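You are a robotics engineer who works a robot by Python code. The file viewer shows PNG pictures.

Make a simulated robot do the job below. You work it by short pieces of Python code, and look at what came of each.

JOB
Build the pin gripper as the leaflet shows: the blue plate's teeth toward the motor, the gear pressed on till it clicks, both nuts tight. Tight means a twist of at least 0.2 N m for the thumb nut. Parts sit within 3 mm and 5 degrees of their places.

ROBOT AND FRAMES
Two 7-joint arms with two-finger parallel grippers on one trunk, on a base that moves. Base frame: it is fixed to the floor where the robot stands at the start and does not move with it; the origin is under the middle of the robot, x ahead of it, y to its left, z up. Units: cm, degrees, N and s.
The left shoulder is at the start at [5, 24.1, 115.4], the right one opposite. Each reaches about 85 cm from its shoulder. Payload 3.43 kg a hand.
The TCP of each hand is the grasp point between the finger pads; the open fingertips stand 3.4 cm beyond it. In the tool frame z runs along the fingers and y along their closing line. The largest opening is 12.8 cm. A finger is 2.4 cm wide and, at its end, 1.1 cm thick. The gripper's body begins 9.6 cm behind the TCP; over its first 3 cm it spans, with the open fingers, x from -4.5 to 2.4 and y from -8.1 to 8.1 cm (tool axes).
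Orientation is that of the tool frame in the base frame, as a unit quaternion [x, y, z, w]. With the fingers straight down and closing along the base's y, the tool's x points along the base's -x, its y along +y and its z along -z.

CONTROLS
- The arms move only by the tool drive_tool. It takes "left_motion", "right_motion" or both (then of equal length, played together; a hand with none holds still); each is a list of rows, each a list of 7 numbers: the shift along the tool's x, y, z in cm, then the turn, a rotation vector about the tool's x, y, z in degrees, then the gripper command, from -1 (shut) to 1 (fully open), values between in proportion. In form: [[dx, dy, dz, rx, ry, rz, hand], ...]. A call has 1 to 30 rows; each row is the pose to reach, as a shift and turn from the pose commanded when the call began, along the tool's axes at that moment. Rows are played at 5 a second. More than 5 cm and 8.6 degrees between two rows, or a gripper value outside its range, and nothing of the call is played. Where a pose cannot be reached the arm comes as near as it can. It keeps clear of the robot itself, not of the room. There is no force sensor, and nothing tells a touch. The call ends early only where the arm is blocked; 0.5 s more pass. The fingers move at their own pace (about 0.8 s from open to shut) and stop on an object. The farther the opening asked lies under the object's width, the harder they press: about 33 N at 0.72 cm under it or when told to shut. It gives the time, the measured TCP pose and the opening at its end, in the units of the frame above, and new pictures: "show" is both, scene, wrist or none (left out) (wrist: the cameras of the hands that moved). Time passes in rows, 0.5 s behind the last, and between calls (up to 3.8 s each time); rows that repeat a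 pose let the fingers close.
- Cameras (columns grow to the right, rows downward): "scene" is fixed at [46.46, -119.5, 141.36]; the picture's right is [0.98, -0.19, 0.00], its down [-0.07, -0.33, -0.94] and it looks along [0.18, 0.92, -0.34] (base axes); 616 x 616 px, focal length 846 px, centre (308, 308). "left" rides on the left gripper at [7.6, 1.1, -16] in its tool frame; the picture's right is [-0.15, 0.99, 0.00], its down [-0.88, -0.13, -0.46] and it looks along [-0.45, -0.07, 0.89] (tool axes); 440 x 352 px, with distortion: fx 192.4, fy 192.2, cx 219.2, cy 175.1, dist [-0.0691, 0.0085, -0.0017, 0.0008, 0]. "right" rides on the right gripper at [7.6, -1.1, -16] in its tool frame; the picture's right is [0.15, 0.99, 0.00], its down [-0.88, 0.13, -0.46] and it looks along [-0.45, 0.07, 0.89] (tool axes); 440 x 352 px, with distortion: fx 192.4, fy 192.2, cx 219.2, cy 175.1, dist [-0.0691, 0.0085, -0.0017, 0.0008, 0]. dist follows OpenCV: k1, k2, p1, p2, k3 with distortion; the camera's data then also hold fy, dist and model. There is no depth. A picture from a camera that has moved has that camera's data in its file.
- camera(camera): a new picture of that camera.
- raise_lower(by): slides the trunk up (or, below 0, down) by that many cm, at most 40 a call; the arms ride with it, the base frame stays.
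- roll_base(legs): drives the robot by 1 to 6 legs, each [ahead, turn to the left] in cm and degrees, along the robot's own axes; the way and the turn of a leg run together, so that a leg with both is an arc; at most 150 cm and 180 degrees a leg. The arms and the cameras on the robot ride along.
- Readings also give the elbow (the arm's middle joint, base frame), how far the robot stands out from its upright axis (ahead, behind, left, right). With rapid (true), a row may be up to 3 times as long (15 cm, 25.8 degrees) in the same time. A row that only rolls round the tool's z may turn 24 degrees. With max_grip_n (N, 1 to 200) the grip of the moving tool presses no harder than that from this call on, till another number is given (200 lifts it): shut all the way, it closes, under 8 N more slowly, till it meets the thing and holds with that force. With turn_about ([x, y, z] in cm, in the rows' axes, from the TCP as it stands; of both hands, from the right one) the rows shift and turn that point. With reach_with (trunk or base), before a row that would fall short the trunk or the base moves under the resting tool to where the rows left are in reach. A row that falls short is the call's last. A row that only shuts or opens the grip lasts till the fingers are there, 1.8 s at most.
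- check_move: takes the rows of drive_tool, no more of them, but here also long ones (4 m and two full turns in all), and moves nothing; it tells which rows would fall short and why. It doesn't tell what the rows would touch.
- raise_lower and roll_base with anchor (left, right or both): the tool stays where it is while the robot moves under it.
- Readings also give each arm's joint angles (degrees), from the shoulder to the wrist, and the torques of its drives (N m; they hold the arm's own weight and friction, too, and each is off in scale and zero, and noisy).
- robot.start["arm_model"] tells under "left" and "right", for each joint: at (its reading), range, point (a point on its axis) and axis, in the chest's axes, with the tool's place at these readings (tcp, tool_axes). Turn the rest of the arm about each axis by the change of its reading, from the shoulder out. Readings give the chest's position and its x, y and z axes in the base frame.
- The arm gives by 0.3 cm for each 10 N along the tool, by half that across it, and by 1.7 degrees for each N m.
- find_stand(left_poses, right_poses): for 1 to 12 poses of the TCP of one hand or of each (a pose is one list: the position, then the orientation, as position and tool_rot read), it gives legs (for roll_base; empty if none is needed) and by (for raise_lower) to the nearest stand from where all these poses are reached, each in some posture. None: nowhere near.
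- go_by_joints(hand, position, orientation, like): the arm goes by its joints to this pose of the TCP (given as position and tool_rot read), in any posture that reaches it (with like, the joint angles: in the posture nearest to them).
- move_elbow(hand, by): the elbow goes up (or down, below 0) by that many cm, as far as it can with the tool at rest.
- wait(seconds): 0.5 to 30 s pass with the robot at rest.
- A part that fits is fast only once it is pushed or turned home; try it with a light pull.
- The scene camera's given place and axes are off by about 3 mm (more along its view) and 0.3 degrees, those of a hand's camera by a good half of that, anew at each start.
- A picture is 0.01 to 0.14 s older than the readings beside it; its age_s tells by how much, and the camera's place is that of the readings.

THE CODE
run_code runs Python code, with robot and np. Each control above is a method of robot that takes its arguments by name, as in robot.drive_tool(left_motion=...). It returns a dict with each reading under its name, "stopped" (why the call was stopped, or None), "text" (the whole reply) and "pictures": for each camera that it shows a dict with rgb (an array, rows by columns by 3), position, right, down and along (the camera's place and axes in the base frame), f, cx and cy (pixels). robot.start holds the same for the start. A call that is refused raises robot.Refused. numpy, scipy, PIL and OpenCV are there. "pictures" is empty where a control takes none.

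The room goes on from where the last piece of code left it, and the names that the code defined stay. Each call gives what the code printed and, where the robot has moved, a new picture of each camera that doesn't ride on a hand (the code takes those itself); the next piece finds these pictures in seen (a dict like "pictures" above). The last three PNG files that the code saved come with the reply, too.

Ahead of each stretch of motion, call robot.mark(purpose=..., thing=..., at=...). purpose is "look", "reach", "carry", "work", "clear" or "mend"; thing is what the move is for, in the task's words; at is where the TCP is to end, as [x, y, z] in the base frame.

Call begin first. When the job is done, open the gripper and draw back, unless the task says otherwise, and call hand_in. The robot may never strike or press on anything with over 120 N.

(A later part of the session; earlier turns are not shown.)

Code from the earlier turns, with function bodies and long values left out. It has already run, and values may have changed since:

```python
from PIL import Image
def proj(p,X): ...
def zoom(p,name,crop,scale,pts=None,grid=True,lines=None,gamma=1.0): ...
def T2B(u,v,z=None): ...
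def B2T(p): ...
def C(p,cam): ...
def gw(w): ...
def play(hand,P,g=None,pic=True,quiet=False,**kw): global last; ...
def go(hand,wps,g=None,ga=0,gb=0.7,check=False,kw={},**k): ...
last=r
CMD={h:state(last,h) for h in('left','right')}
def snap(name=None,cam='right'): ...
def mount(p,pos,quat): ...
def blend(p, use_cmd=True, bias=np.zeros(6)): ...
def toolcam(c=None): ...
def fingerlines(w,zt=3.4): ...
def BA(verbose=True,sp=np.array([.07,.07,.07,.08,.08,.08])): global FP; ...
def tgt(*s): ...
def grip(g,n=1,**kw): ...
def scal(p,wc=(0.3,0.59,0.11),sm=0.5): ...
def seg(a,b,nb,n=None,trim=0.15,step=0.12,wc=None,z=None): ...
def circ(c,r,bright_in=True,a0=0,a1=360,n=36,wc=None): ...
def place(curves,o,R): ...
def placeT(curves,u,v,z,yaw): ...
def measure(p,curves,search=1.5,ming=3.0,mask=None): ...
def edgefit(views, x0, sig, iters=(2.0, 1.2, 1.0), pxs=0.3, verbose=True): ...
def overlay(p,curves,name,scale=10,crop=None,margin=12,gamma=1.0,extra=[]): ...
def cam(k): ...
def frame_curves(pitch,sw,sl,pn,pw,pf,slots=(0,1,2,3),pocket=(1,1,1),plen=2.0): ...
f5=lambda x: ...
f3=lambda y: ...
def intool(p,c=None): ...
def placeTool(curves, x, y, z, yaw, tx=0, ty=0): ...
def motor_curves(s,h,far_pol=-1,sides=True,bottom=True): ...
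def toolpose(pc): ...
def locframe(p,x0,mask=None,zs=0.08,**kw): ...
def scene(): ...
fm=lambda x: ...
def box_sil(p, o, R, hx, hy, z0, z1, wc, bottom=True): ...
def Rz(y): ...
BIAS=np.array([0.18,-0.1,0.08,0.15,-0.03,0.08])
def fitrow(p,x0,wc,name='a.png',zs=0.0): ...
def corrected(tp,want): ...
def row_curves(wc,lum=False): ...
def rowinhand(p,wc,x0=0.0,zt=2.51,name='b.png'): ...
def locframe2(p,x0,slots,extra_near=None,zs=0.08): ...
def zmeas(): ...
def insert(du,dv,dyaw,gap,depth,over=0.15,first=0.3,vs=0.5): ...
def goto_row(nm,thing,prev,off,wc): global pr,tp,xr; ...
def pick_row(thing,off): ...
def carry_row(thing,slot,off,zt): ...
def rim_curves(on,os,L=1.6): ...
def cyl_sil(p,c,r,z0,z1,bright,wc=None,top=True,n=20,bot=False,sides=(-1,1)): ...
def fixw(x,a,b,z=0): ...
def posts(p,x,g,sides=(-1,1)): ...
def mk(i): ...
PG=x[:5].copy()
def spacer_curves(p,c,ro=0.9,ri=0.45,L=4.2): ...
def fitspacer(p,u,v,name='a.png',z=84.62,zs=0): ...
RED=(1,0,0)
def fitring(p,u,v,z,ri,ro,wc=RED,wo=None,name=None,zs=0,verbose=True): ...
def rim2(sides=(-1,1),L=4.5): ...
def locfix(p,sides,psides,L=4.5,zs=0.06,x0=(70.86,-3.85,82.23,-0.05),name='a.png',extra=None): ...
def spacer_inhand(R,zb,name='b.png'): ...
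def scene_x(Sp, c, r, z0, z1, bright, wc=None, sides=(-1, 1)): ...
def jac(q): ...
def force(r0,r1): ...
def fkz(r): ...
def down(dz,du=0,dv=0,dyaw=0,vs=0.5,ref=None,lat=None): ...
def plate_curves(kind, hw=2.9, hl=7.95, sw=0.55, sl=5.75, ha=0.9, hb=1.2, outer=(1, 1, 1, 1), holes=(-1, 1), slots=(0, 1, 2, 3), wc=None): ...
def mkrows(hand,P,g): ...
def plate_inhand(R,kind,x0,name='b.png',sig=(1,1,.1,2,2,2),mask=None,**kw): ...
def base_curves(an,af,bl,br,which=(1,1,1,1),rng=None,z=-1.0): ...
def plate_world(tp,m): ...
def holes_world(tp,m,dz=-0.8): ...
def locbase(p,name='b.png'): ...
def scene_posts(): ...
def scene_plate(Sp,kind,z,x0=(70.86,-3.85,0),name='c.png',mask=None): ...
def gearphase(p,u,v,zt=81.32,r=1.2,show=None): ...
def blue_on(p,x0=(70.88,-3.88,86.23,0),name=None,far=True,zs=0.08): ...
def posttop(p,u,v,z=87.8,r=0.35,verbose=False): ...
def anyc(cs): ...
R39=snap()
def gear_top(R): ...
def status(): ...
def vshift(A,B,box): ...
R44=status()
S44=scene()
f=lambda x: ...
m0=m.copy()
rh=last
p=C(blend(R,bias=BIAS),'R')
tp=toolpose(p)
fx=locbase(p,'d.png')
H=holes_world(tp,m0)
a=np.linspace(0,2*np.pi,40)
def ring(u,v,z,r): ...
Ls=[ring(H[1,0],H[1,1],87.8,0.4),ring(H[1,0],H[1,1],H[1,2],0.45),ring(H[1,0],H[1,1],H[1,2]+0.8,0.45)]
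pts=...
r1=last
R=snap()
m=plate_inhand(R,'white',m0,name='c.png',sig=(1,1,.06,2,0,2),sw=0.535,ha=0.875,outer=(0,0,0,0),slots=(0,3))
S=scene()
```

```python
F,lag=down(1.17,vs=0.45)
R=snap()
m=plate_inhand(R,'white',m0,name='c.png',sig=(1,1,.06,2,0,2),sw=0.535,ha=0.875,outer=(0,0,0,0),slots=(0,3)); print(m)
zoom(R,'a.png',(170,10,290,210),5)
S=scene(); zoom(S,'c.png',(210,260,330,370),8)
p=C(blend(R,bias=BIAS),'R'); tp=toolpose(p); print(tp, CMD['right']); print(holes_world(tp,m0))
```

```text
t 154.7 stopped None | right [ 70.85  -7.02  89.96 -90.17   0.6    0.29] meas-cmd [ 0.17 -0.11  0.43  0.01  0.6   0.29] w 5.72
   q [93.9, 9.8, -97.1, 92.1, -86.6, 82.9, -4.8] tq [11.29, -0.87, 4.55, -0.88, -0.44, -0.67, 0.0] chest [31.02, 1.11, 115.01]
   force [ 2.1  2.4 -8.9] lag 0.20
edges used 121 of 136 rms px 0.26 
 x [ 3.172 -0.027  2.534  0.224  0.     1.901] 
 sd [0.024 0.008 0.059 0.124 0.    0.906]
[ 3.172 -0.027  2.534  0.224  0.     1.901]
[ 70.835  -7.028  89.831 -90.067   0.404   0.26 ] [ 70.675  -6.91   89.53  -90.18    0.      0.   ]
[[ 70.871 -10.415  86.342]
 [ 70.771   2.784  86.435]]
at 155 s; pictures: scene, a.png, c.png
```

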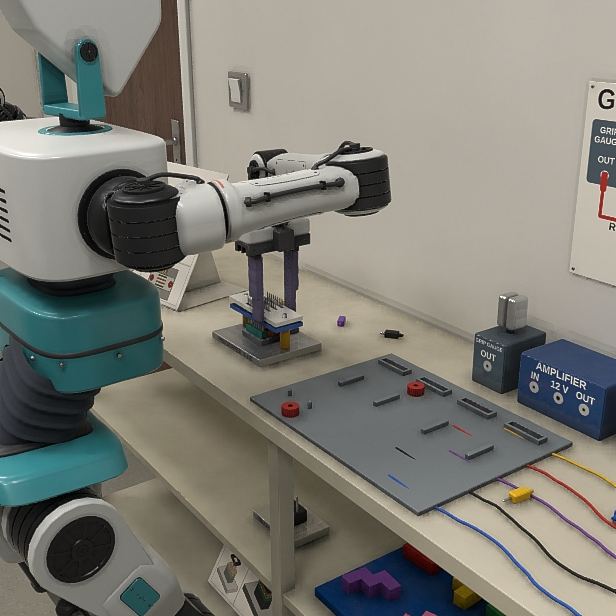

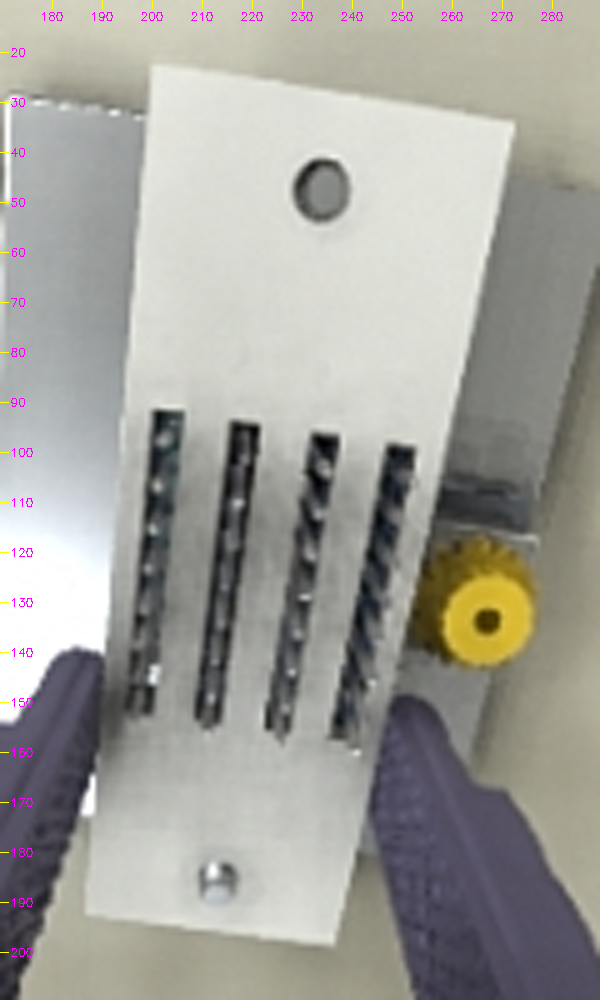

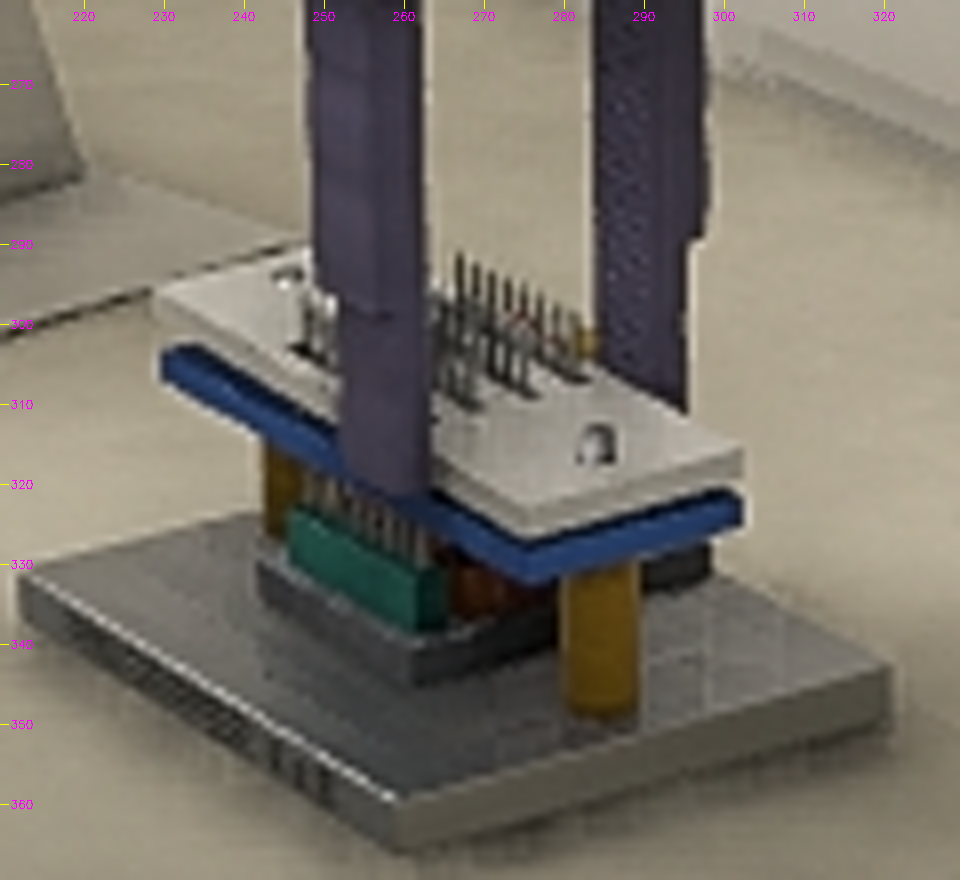

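```python
def wrench(r0,r1):
    J=jac(r1['right_joint angles']);d=np.array(r1['right_joint torques'])-np.array(r0['right_joint torques'])
    w=1/np.array([.5,.5,.3,.35,.1,.1,.05])
    A=J.T*w[:,None]; W=np.linalg.lstsq(A,d*w,rcond=None)[0]; sd=np.sqrt(np.diag(np.linalg.inv(A.T@A)))
    M=np.array(r1['chest axes']).T
    return B2T(M@W[:3]),B2T(M@W[3:]),sd
print(wrench(r1,last)); print(wrench(rh,last))
Lp=robot.camera(camera='left')['pictures']['left']; zoom(Lp,'a.png',(0,0,440,352),3,grid=False)
zoom(S,'c.png',(222,285,310,340),12,gamma=0.8)
import os; print(sorted(os.listdir('.')))
```

```text
(array([ 0.373,  3.227, -8.225]), array([-0.284, -0.339,  0.015]), array([1.444, 1.853, 0.82 , 0.449, 0.358, 0.05 ]))
(array([-0.206,  4.834, -8.58 ]), array([-0.667, -0.482, -0.098]), array([1.444, 1.853, 0.82 , 0.449, 0.358, 0.05 ]))
['.link', '.mark', '.new', '.shown', 'a.png', 'b.png', 'c.png', 'd.png', 'l.png', 'leaf.png', 'now.json', 'pics', 'printed.txt', 'r.png', 's.png']
at 155 s; pictures: a.png, c.png
```

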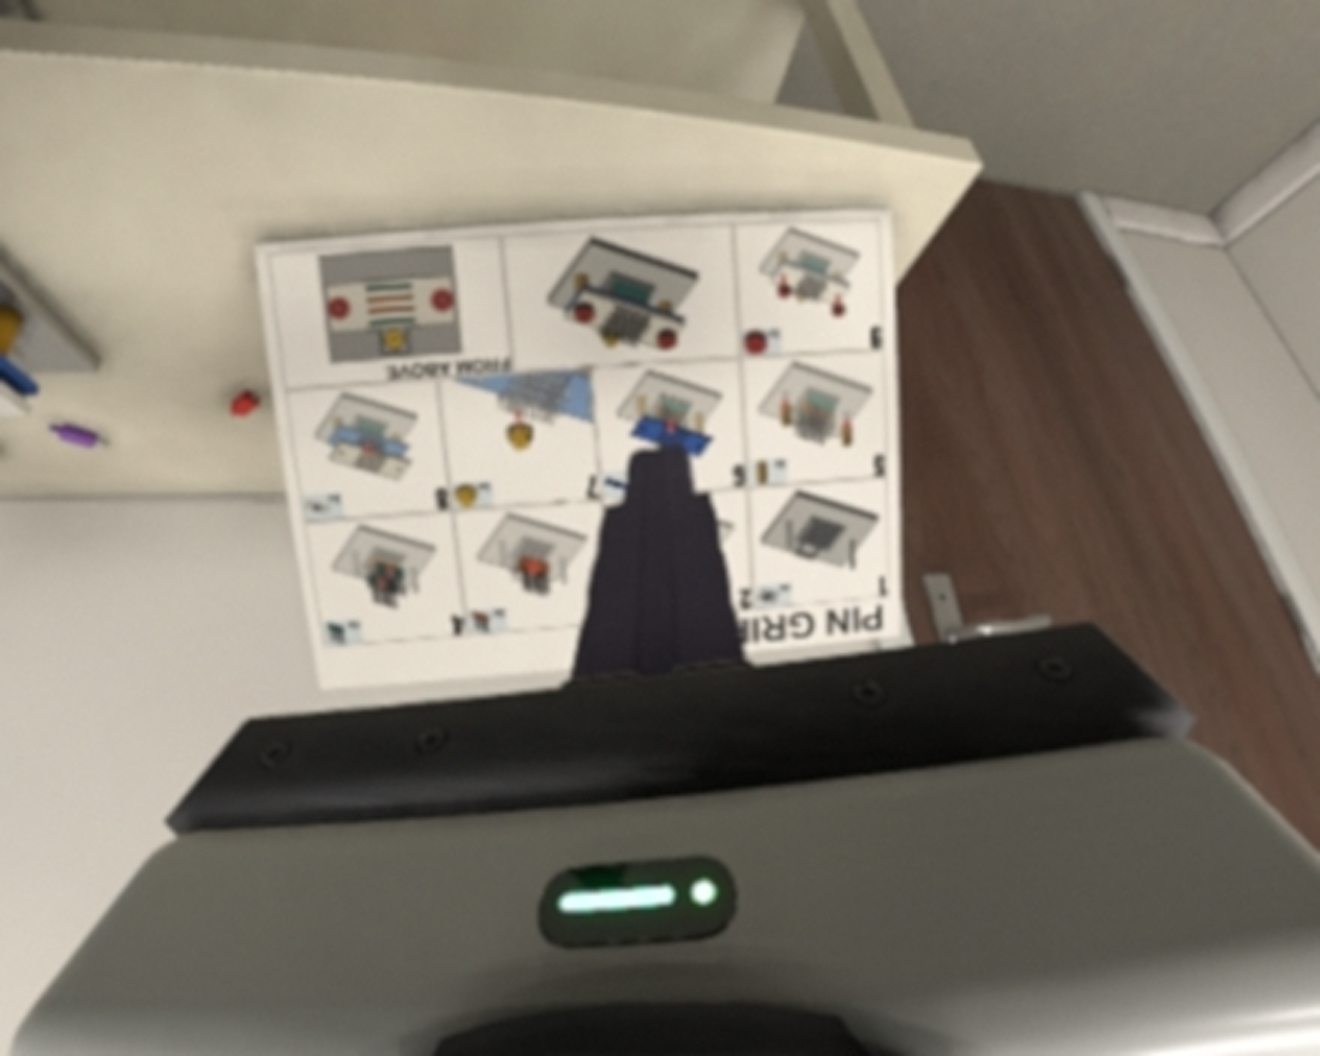

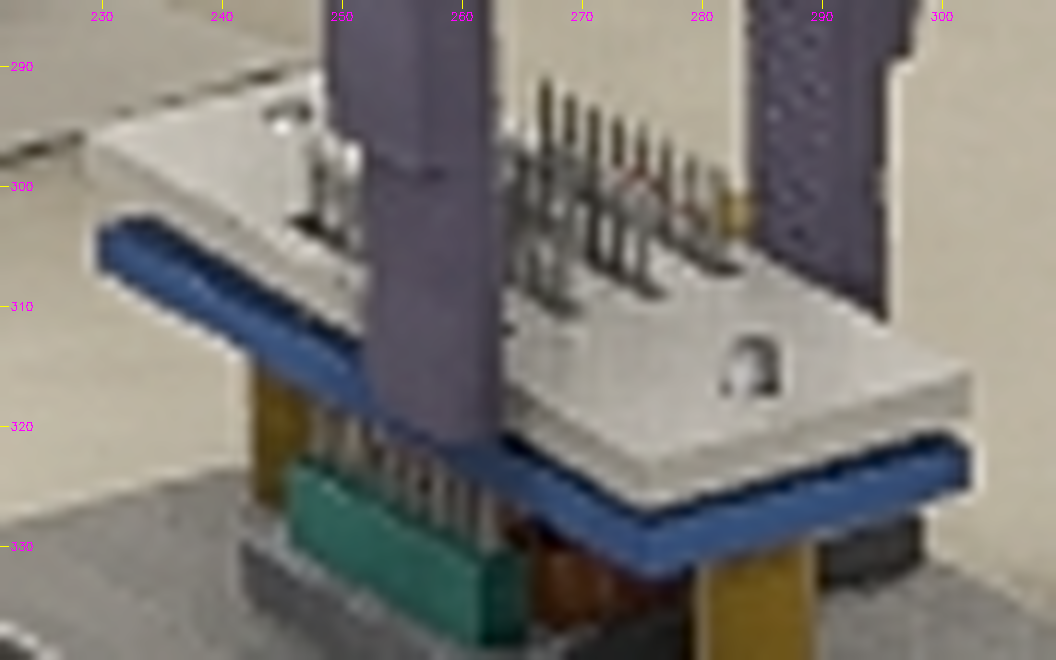

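View /tmp/leaf.png

```text
The path /tmp/leaf.png does not exist. Please provide a valid path.
```

```python
print(os.getcwd(), sorted(os.listdir('pics')))
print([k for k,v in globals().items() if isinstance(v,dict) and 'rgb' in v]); print(PG)
Image.open('leaf.png').save('a.png')
```

```text
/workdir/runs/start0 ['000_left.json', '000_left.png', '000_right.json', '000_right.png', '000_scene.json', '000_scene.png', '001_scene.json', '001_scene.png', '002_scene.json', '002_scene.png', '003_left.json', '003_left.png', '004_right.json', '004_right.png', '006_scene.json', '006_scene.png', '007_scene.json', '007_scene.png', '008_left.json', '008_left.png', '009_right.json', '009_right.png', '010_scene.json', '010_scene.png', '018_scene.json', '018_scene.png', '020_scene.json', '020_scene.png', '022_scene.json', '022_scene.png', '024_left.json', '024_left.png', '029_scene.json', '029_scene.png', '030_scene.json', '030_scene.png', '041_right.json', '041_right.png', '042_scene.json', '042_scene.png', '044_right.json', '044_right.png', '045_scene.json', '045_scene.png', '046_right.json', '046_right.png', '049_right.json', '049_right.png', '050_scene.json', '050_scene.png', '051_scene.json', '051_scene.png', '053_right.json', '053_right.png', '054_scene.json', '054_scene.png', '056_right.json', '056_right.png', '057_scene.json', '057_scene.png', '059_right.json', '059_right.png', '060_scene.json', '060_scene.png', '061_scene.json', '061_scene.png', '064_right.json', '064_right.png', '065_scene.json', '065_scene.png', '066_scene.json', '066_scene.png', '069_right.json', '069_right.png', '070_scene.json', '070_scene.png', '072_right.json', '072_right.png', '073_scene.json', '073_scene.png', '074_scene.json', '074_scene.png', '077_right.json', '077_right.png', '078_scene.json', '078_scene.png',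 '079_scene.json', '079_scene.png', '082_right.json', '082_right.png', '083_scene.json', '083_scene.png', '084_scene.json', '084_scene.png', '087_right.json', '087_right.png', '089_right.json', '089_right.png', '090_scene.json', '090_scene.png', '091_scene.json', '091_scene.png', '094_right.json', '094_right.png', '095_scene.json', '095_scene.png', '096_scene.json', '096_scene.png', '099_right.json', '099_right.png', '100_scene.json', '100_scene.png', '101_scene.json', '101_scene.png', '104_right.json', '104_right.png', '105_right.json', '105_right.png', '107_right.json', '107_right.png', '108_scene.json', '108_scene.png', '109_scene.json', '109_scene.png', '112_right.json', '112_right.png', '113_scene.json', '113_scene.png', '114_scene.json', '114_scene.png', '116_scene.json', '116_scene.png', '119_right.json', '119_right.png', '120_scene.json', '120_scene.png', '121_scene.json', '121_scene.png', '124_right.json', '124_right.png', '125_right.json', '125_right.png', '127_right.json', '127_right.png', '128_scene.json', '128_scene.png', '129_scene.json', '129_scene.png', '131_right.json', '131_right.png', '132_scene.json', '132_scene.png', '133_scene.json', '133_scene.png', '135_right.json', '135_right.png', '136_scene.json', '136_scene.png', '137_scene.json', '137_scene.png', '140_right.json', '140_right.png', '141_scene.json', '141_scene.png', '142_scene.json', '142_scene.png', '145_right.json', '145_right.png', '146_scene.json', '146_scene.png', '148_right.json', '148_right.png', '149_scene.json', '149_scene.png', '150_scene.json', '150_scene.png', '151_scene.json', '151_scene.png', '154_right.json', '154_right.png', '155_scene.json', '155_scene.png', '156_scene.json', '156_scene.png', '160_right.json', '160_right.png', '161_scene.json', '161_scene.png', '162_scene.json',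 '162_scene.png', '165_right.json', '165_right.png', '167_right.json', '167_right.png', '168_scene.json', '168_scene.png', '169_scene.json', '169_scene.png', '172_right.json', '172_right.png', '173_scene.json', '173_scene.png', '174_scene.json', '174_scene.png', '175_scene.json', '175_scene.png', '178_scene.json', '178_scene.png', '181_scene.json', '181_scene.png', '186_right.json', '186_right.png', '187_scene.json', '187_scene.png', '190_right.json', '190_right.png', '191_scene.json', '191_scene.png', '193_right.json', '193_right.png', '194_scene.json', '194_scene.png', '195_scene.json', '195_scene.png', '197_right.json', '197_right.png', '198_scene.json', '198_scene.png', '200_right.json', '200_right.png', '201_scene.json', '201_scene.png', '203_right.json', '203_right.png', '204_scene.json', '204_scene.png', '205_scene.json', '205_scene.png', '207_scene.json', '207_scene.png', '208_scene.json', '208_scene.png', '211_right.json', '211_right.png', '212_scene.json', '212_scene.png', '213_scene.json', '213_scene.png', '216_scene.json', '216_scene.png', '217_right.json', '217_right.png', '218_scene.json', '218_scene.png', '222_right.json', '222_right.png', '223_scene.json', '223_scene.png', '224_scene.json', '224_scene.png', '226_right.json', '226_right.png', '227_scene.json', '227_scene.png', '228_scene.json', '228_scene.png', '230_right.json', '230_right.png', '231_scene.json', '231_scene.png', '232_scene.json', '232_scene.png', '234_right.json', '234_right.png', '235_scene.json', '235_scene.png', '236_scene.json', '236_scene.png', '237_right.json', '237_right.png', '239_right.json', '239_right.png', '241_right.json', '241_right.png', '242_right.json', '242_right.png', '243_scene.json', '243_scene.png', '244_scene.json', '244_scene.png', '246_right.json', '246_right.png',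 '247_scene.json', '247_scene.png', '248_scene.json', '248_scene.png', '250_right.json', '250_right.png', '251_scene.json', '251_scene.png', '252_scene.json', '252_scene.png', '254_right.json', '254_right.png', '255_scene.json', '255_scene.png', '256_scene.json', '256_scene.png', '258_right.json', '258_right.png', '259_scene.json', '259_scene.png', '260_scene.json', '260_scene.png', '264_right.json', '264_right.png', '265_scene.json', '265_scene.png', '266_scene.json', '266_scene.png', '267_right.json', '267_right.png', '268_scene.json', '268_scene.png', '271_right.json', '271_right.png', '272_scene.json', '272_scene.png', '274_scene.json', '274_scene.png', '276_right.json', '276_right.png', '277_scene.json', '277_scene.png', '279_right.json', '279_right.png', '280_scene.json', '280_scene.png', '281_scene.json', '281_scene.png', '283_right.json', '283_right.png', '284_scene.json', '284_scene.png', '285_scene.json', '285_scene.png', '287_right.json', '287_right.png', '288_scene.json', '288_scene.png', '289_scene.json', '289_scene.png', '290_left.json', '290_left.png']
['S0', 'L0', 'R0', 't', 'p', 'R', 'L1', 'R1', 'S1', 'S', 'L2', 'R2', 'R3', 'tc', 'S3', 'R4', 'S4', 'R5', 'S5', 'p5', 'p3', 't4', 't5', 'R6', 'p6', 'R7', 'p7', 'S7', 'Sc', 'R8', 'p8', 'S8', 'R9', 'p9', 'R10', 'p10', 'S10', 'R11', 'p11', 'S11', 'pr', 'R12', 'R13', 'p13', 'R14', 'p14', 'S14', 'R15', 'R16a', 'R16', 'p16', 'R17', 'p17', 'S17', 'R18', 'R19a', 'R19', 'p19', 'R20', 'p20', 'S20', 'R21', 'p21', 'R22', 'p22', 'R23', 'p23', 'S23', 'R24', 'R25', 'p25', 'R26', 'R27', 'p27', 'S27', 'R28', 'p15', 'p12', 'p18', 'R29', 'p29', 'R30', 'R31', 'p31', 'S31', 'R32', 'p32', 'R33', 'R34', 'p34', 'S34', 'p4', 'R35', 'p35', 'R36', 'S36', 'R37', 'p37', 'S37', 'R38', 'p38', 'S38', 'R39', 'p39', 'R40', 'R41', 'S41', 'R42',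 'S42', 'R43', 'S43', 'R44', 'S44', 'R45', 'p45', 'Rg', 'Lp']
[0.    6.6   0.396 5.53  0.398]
at 155 s; pictures: a.png
```

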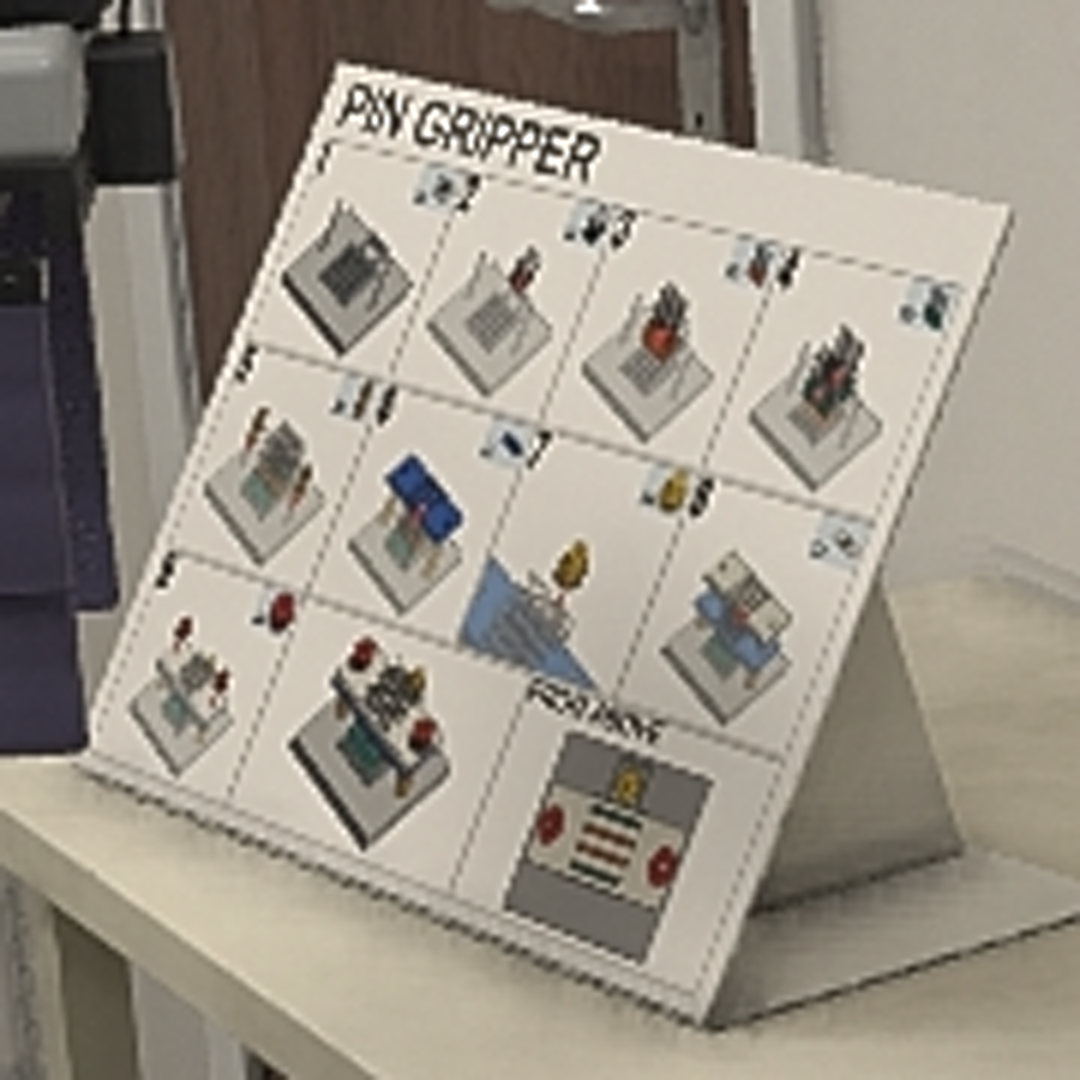

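```python
im=[np.array(Image.open(f'pics/{n}.png').convert('RGB')) for n in ['268_scene','289_scene']]
zoom(S44,'a.png',(222,275,310,340),12,gamma=0.8)
zoom(R44,'b.png',(130,60,330,220),5,gamma=0.8)
zoom(R39,'c.png',(130,60,330,220),5,gamma=0.8)
```

```text
at 155 s; pictures: a.png, b.png, c.png
```

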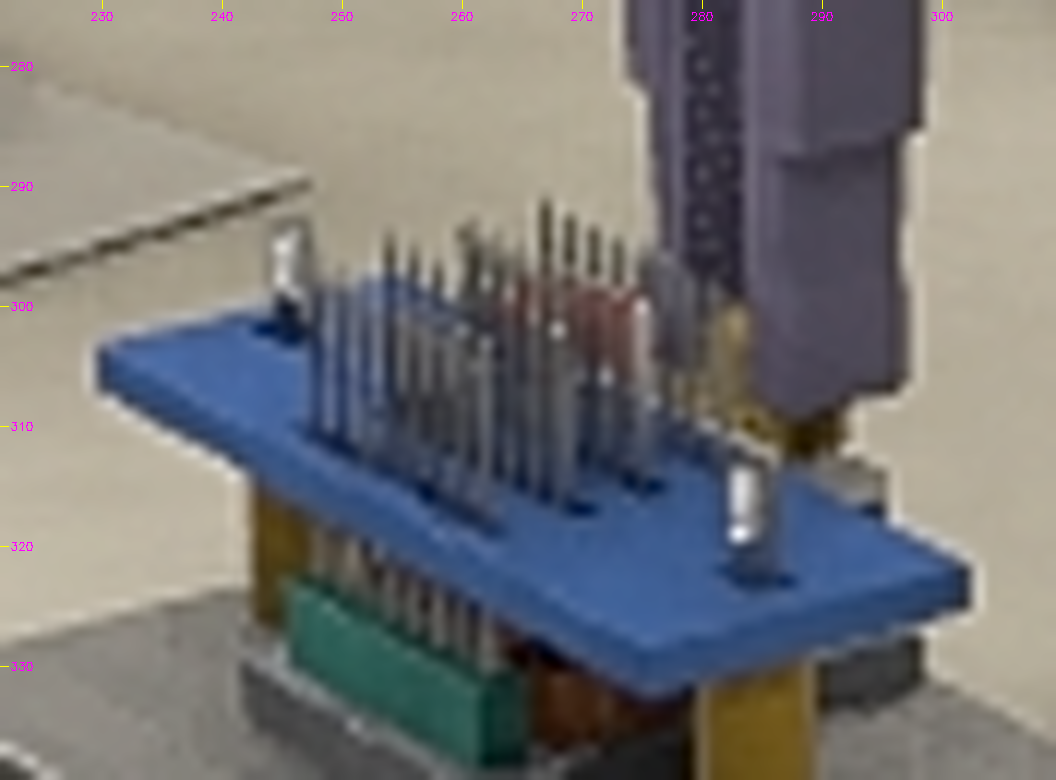

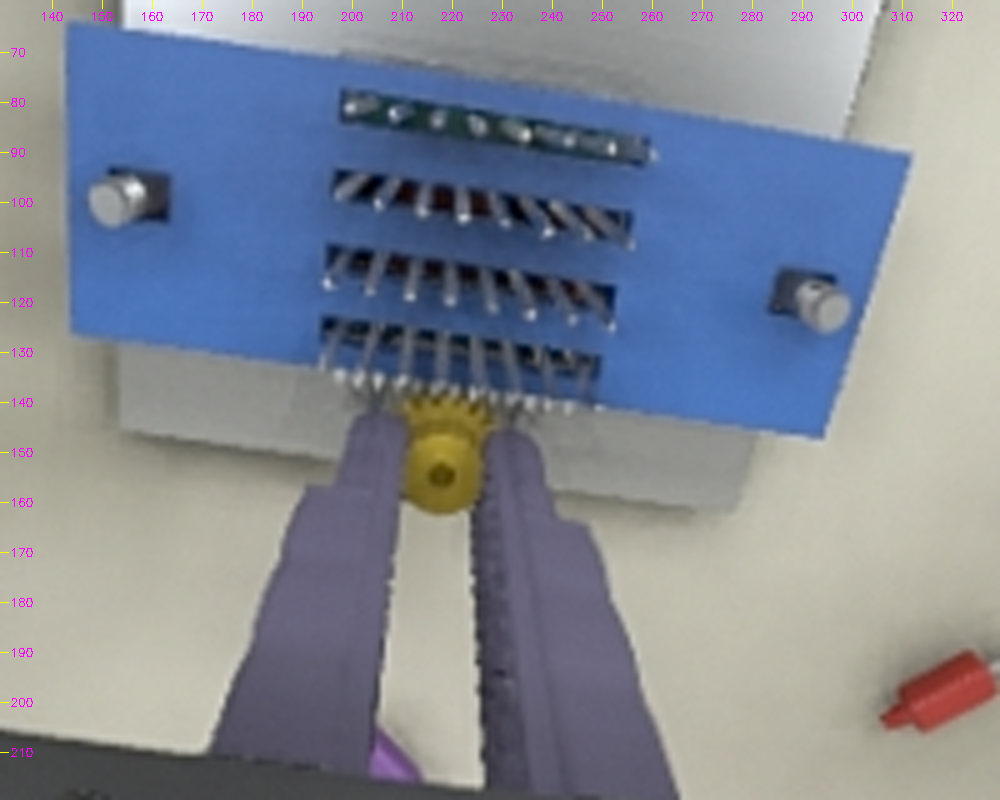

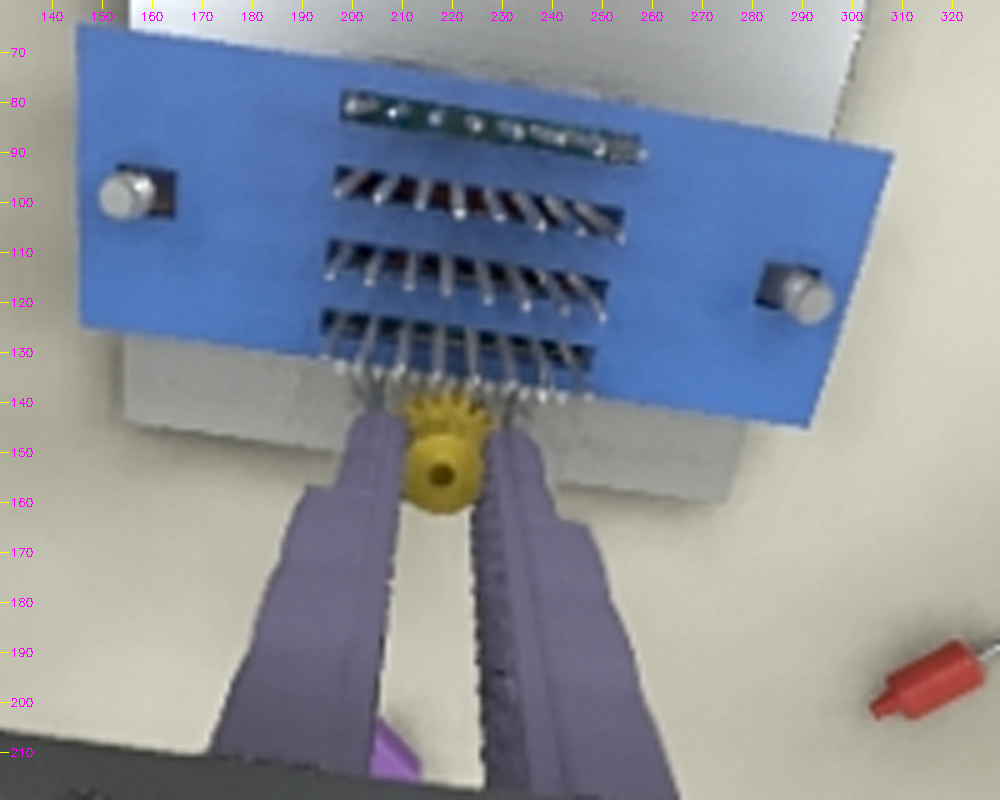

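```python
c=CMD['right'].copy(); c[2]+=0.25
robot.mark(purpose='clear',thing='white plate',at=list(T2B(*c[:3])))
play('right',[c,c],[gw(6.9)]*2)
R=snap(); zoom(R,'a.png',(170,10,290,210),5)
S=scene(); zoom(S,'c.png',(222,285,310,340),12,gamma=0.8)
m=plate_inhand(R,'white',m0,name='b.png',sig=(1,1,.5,2,0,2),sw=0.535,ha=0.875,outer=(0,0,0,0),slots=(0,3),holes=()); print(m)
```

```text
t 155.4 stopped None | right [ 70.77  -7.05  89.92 -89.92  -0.03   0.16] meas-cmd [ 0.1  -0.14  0.14  0.26 -0.03  0.16] w 6.9
   q [93.9, 9.3, -97.2, 91.7, -86.5, 83.3, -4.9] tq [13.99, -0.07, 6.69, -1.18, -0.01, 0.08, 0.03] chest [31.08, 1.35, 115.19]
edges used 69 of 80 rms px 0.33 
 x [ 3.189  0.008  2.922 -0.265  0.     0.036] 
 sd [1.    0.012 0.087 0.347 0.    1.686]
[ 3.189  0.008  2.922 -0.265  0.     0.036]
at 155 s; pictures: scene, a.png, c.png, b.png
```

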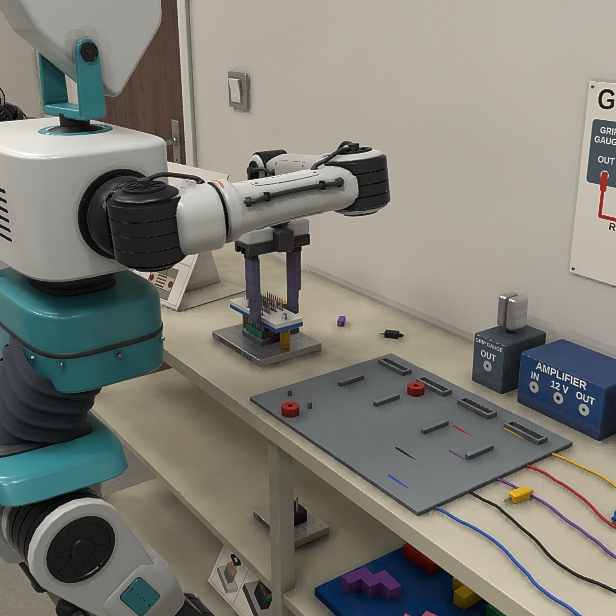

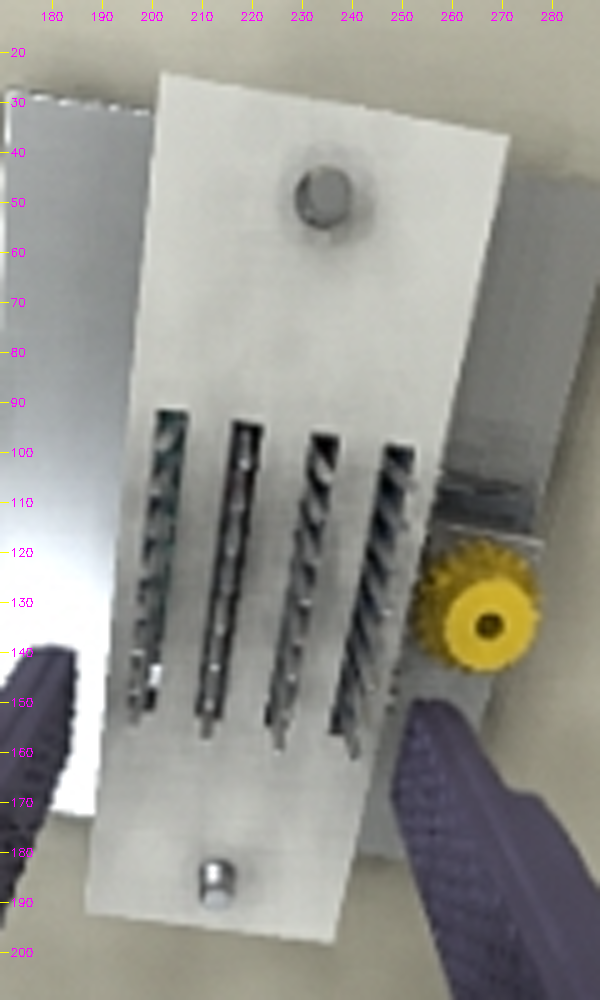

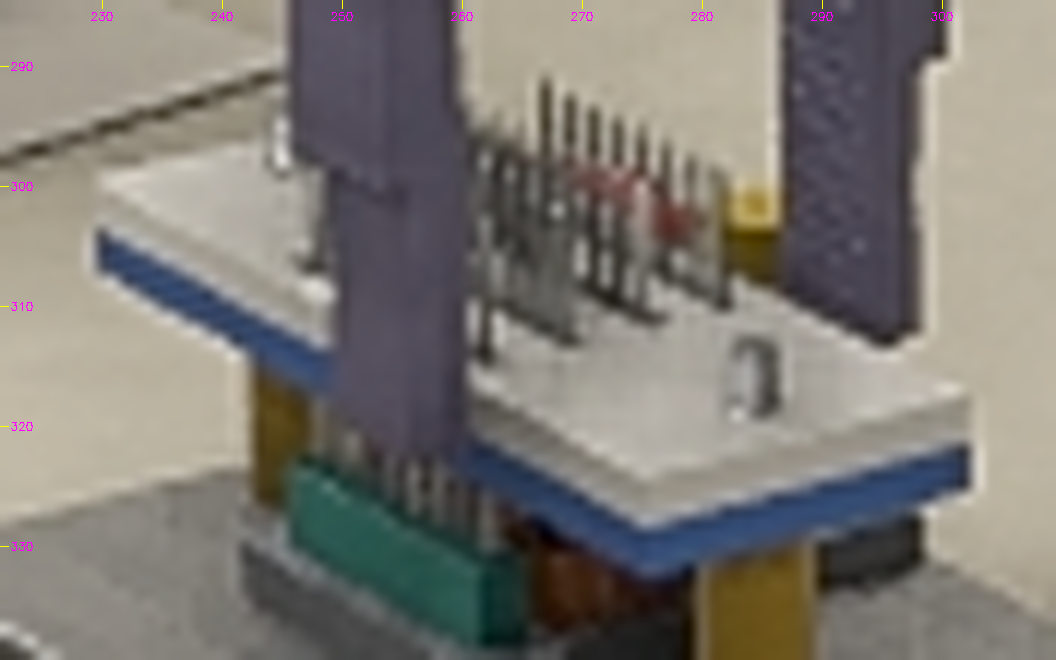

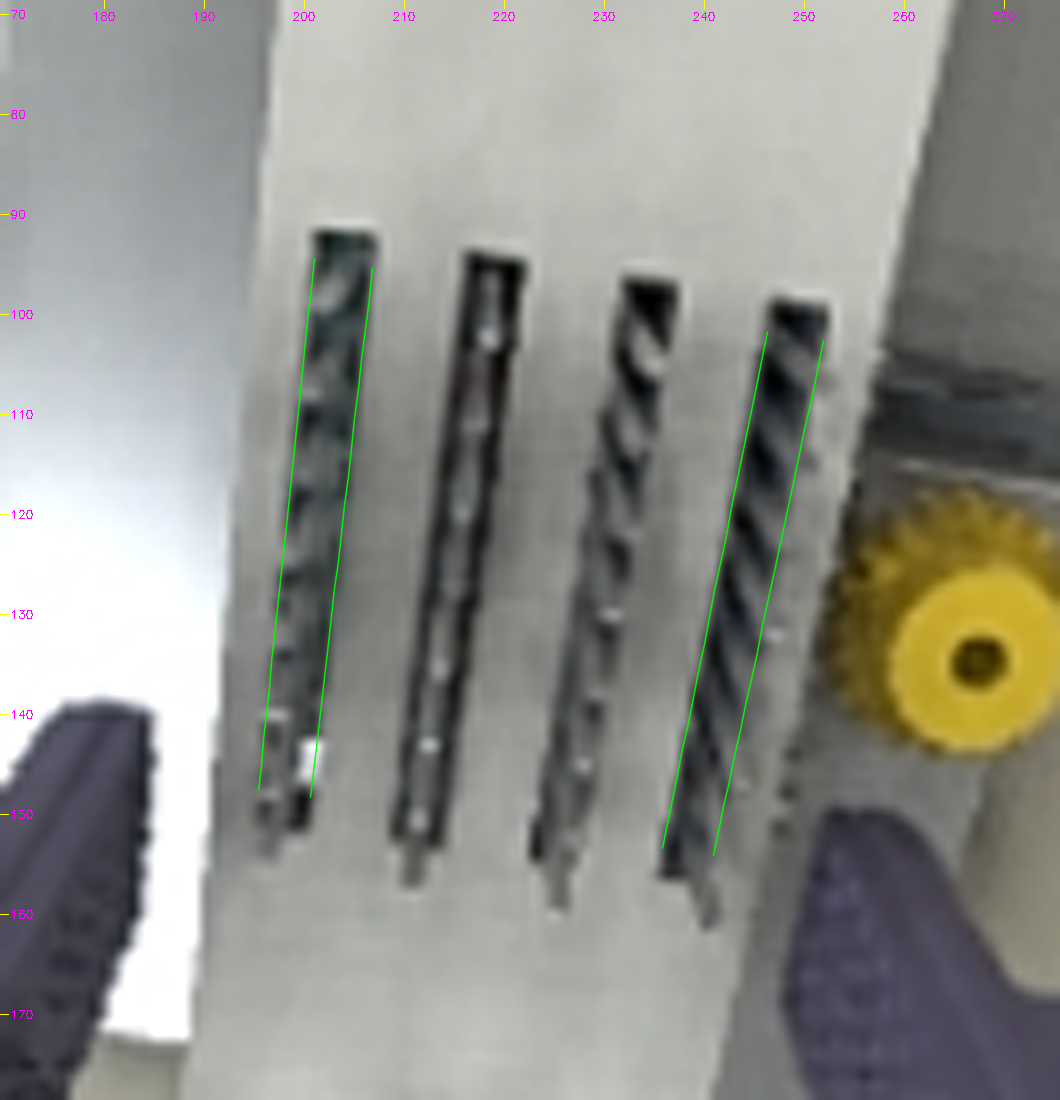

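```python
p=C(blend(R,bias=BIAS),'R'); tp=toolpose(p); print(tp, CMD['right'])
print('far post',posttop(p,70.87,2.75,r=0.36,verbose=True)); print('near',posttop(p,70.87,-10.45,r=0.33,verbose=True))
RW=R;pW=p
c=CMD['right'].copy()
N1=(58.18,-30.86)
wps=[[c[0],c[1],94.6],[N1[0]+1.5,N1[1]+4,93,-8,0,0],tgt(N1[0],N1[1],87.3,0,0,0)]
go('right',wps,rad=[2,3],ws=8.2,check=True);
zoom(S,'a.png',(240,345,480,460),5)
```

```text
[ 70.807  -7.009  89.878 -89.941  -0.017   0.134] [ 70.675  -6.91   89.78  -90.18    0.      0.   ]
edges used 8 of 24 rms px 0.23 
 x [70.895  2.774  0.37 ] 
 sd [0.041 0.06  0.044]
far post [70.895  2.774  0.37 ]
edges used 6 of 24 rms px 0.25 
 x [ 70.915 -10.558   0.326] 
 sd [0.065 0.103 0.051]
near [ 70.915 -10.558   0.326]
(p, z, xr, yr, res, name=None, frame=None, gamma=1)
16 rows; every row is in reach
at 155 s; pictures: scene, a.png
```

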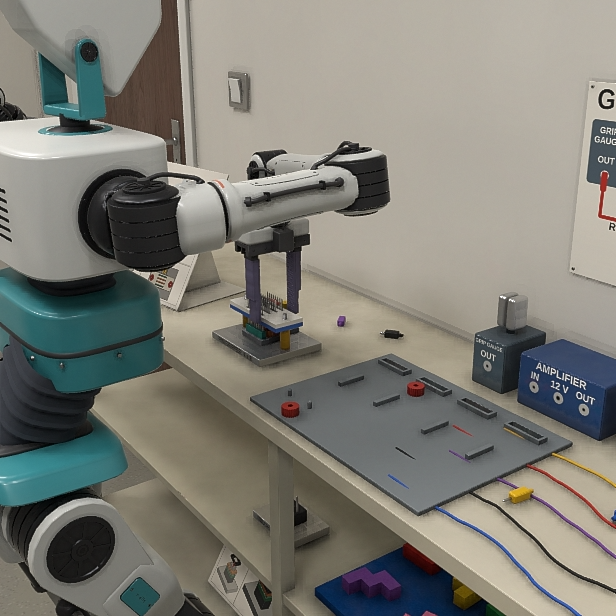

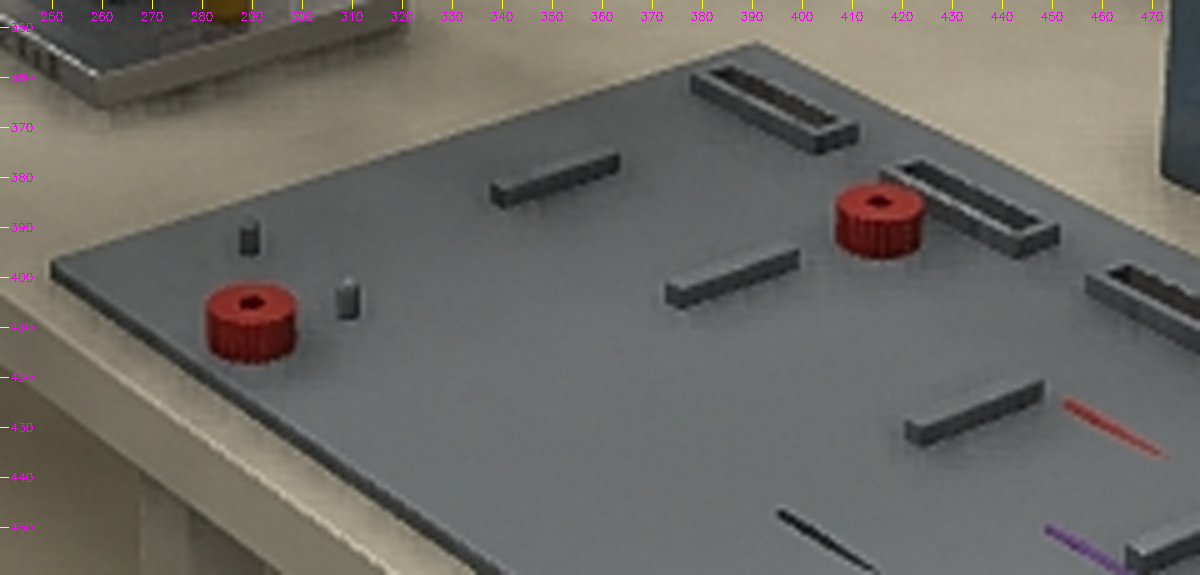

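```python
robot.mark(purpose='reach',thing='thumb nut',at=list(T2B(N1[0],N1[1],84.3)))
go('right',wps,rad=[1.5,3],ws=8.2,g=gw(4.6),ga=0.35,gb=0.8)
R=snap(); p=C(blend(R,bias=BIAS),'R'); tp=toolpose(p); print(tp)
xn=fitring(p,N1[0],N1[1],82.03,0.42,1.4,name='b.png'); 
zoom(R,'a.png',(150,60,290,200),6)
S=scene(); zoom(S,'c.png',(210,260,330,370),8)
```

```text
t 159.3 stopped None | right [ 58.16 -30.86  87.48  -0.1   -0.09  -0.14] meas-cmd [ 0.16 -0.1   0.26  0.05 -0.12 -0.06] w 4.59
   q [88.9, 60.7, -100.3, 141.9, -99.5, 83.6, -94.9] tq [8.2, 0.9, 4.92, 0.89, 0.1, 0.04, 0.03] chest [30.92, 1.32, 115.42]
[ 58.174 -30.865  87.343  -0.05   -0.086  -0.063]
edges used 60 of 60 rms px 0.20 
 x [ 58.183 -30.932  82.03    0.399   1.368] 
 sd [0.016 0.016 0.    0.016 0.015]
at 159 s; pictures: scene, b.png, a.png, c.png
```

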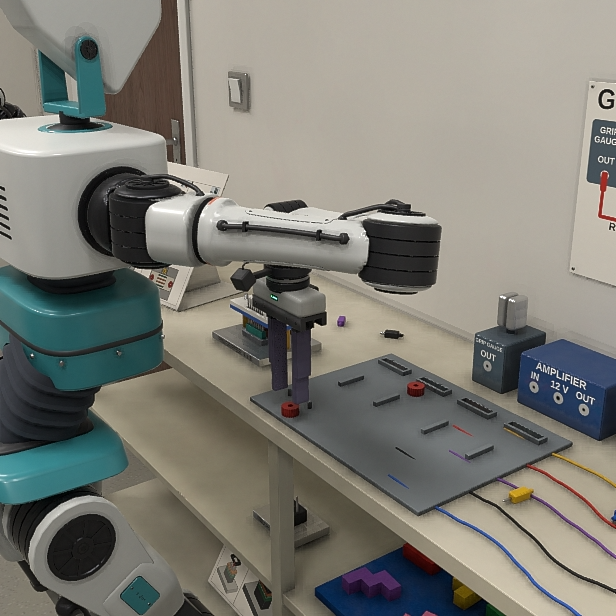

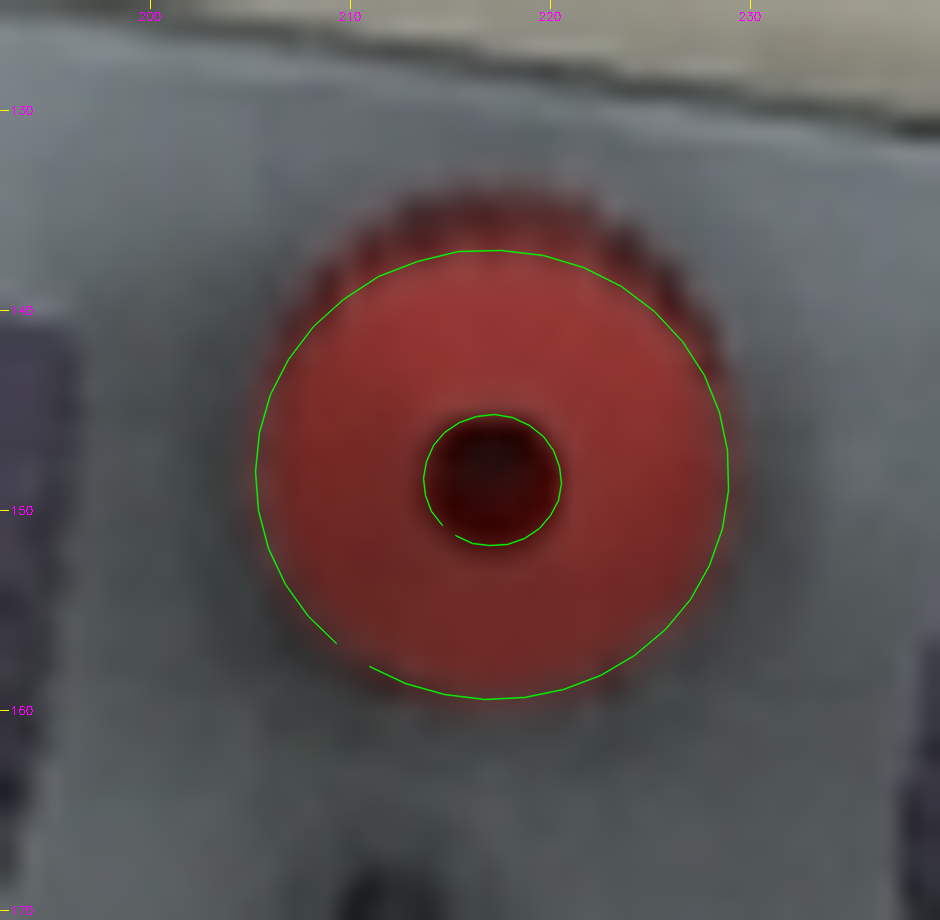

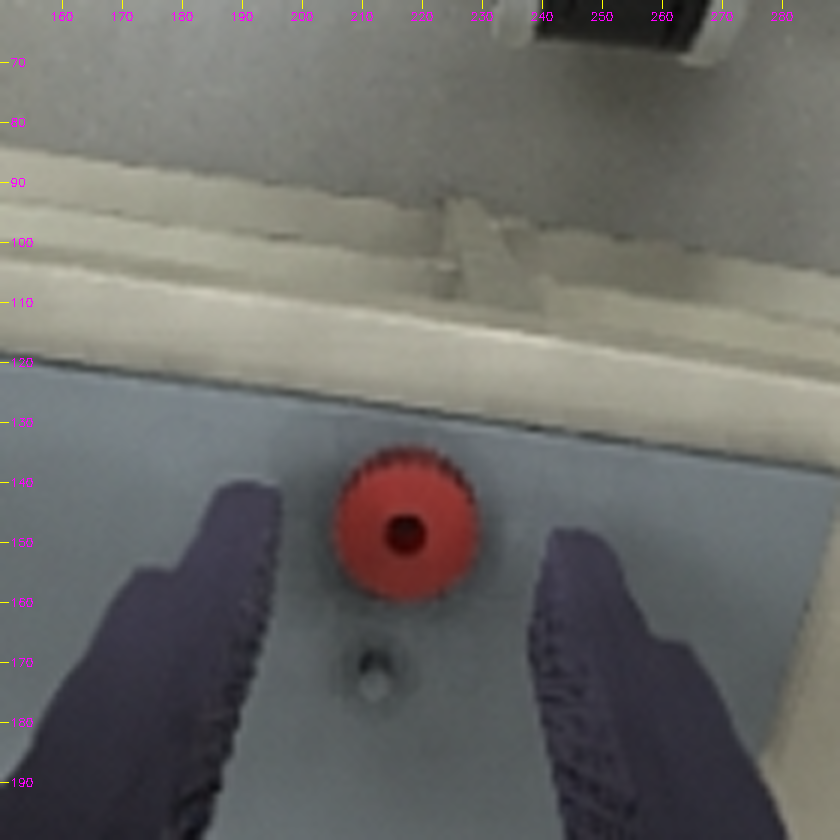

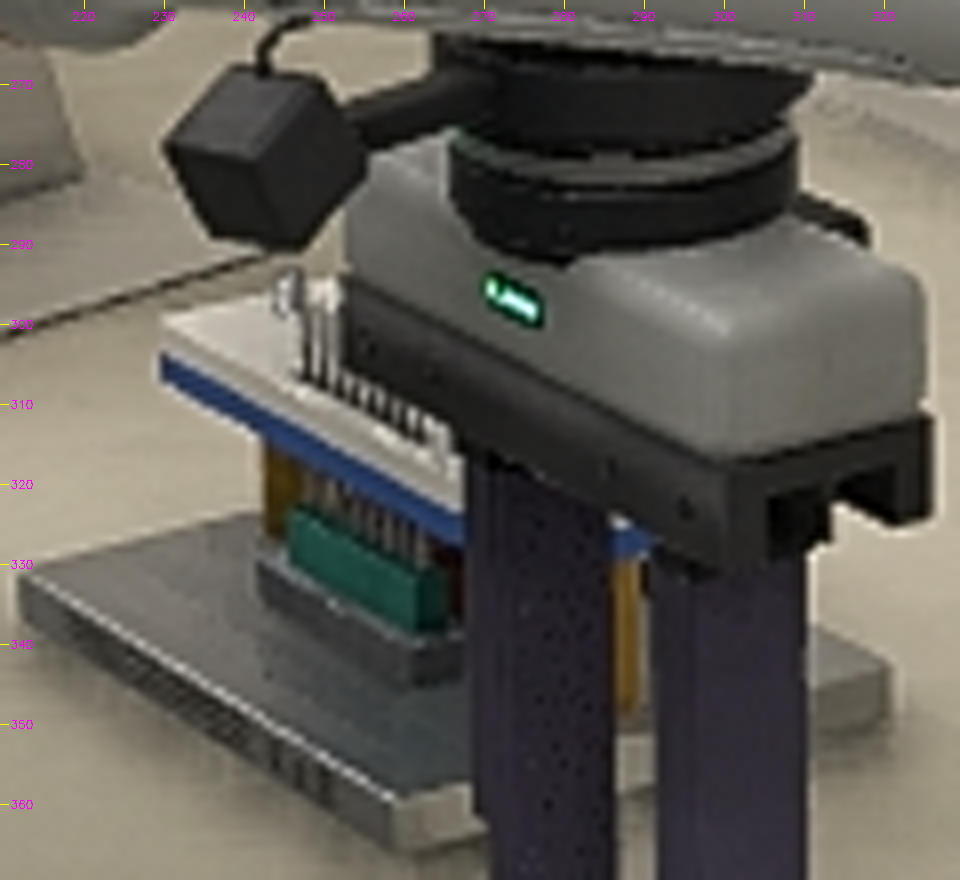

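```python
print(RED)
Sc=C(S44,'S')
def nutS(x,pp):
    c=T2B(x[0],x[1],x[2])
    cs=cyl_sil(pp,c,x[4],x[2]-x[5],x[2],True,wc=RED)
    return pp,cs
try:
    xs=edgefit([(lambda x:nutS(x,Sc),None),(lambda x:(p,[circ(T2B(x[0],x[1],x[2]),x[3],False,wc=RED,n=24)]),None)],[xn[0],xn[1],82.0,0.4,1.42,1.5],[1,1,1,.1,.1,.5],iters=(2,1.2,1))
    overlay(*nutS(xs,Sc),'a.png')
except Exception as e: print(repr(e))
```

```text
(1, 0, 0)
edges used 64 of 78 rms px 0.27 
 x [ 58.077 -30.939  82.368   0.393   1.147   1.5  ] 
 sd [0.023 0.021 0.051 0.015 0.024 0.5  ]
at 159 s; pictures: a.png
```

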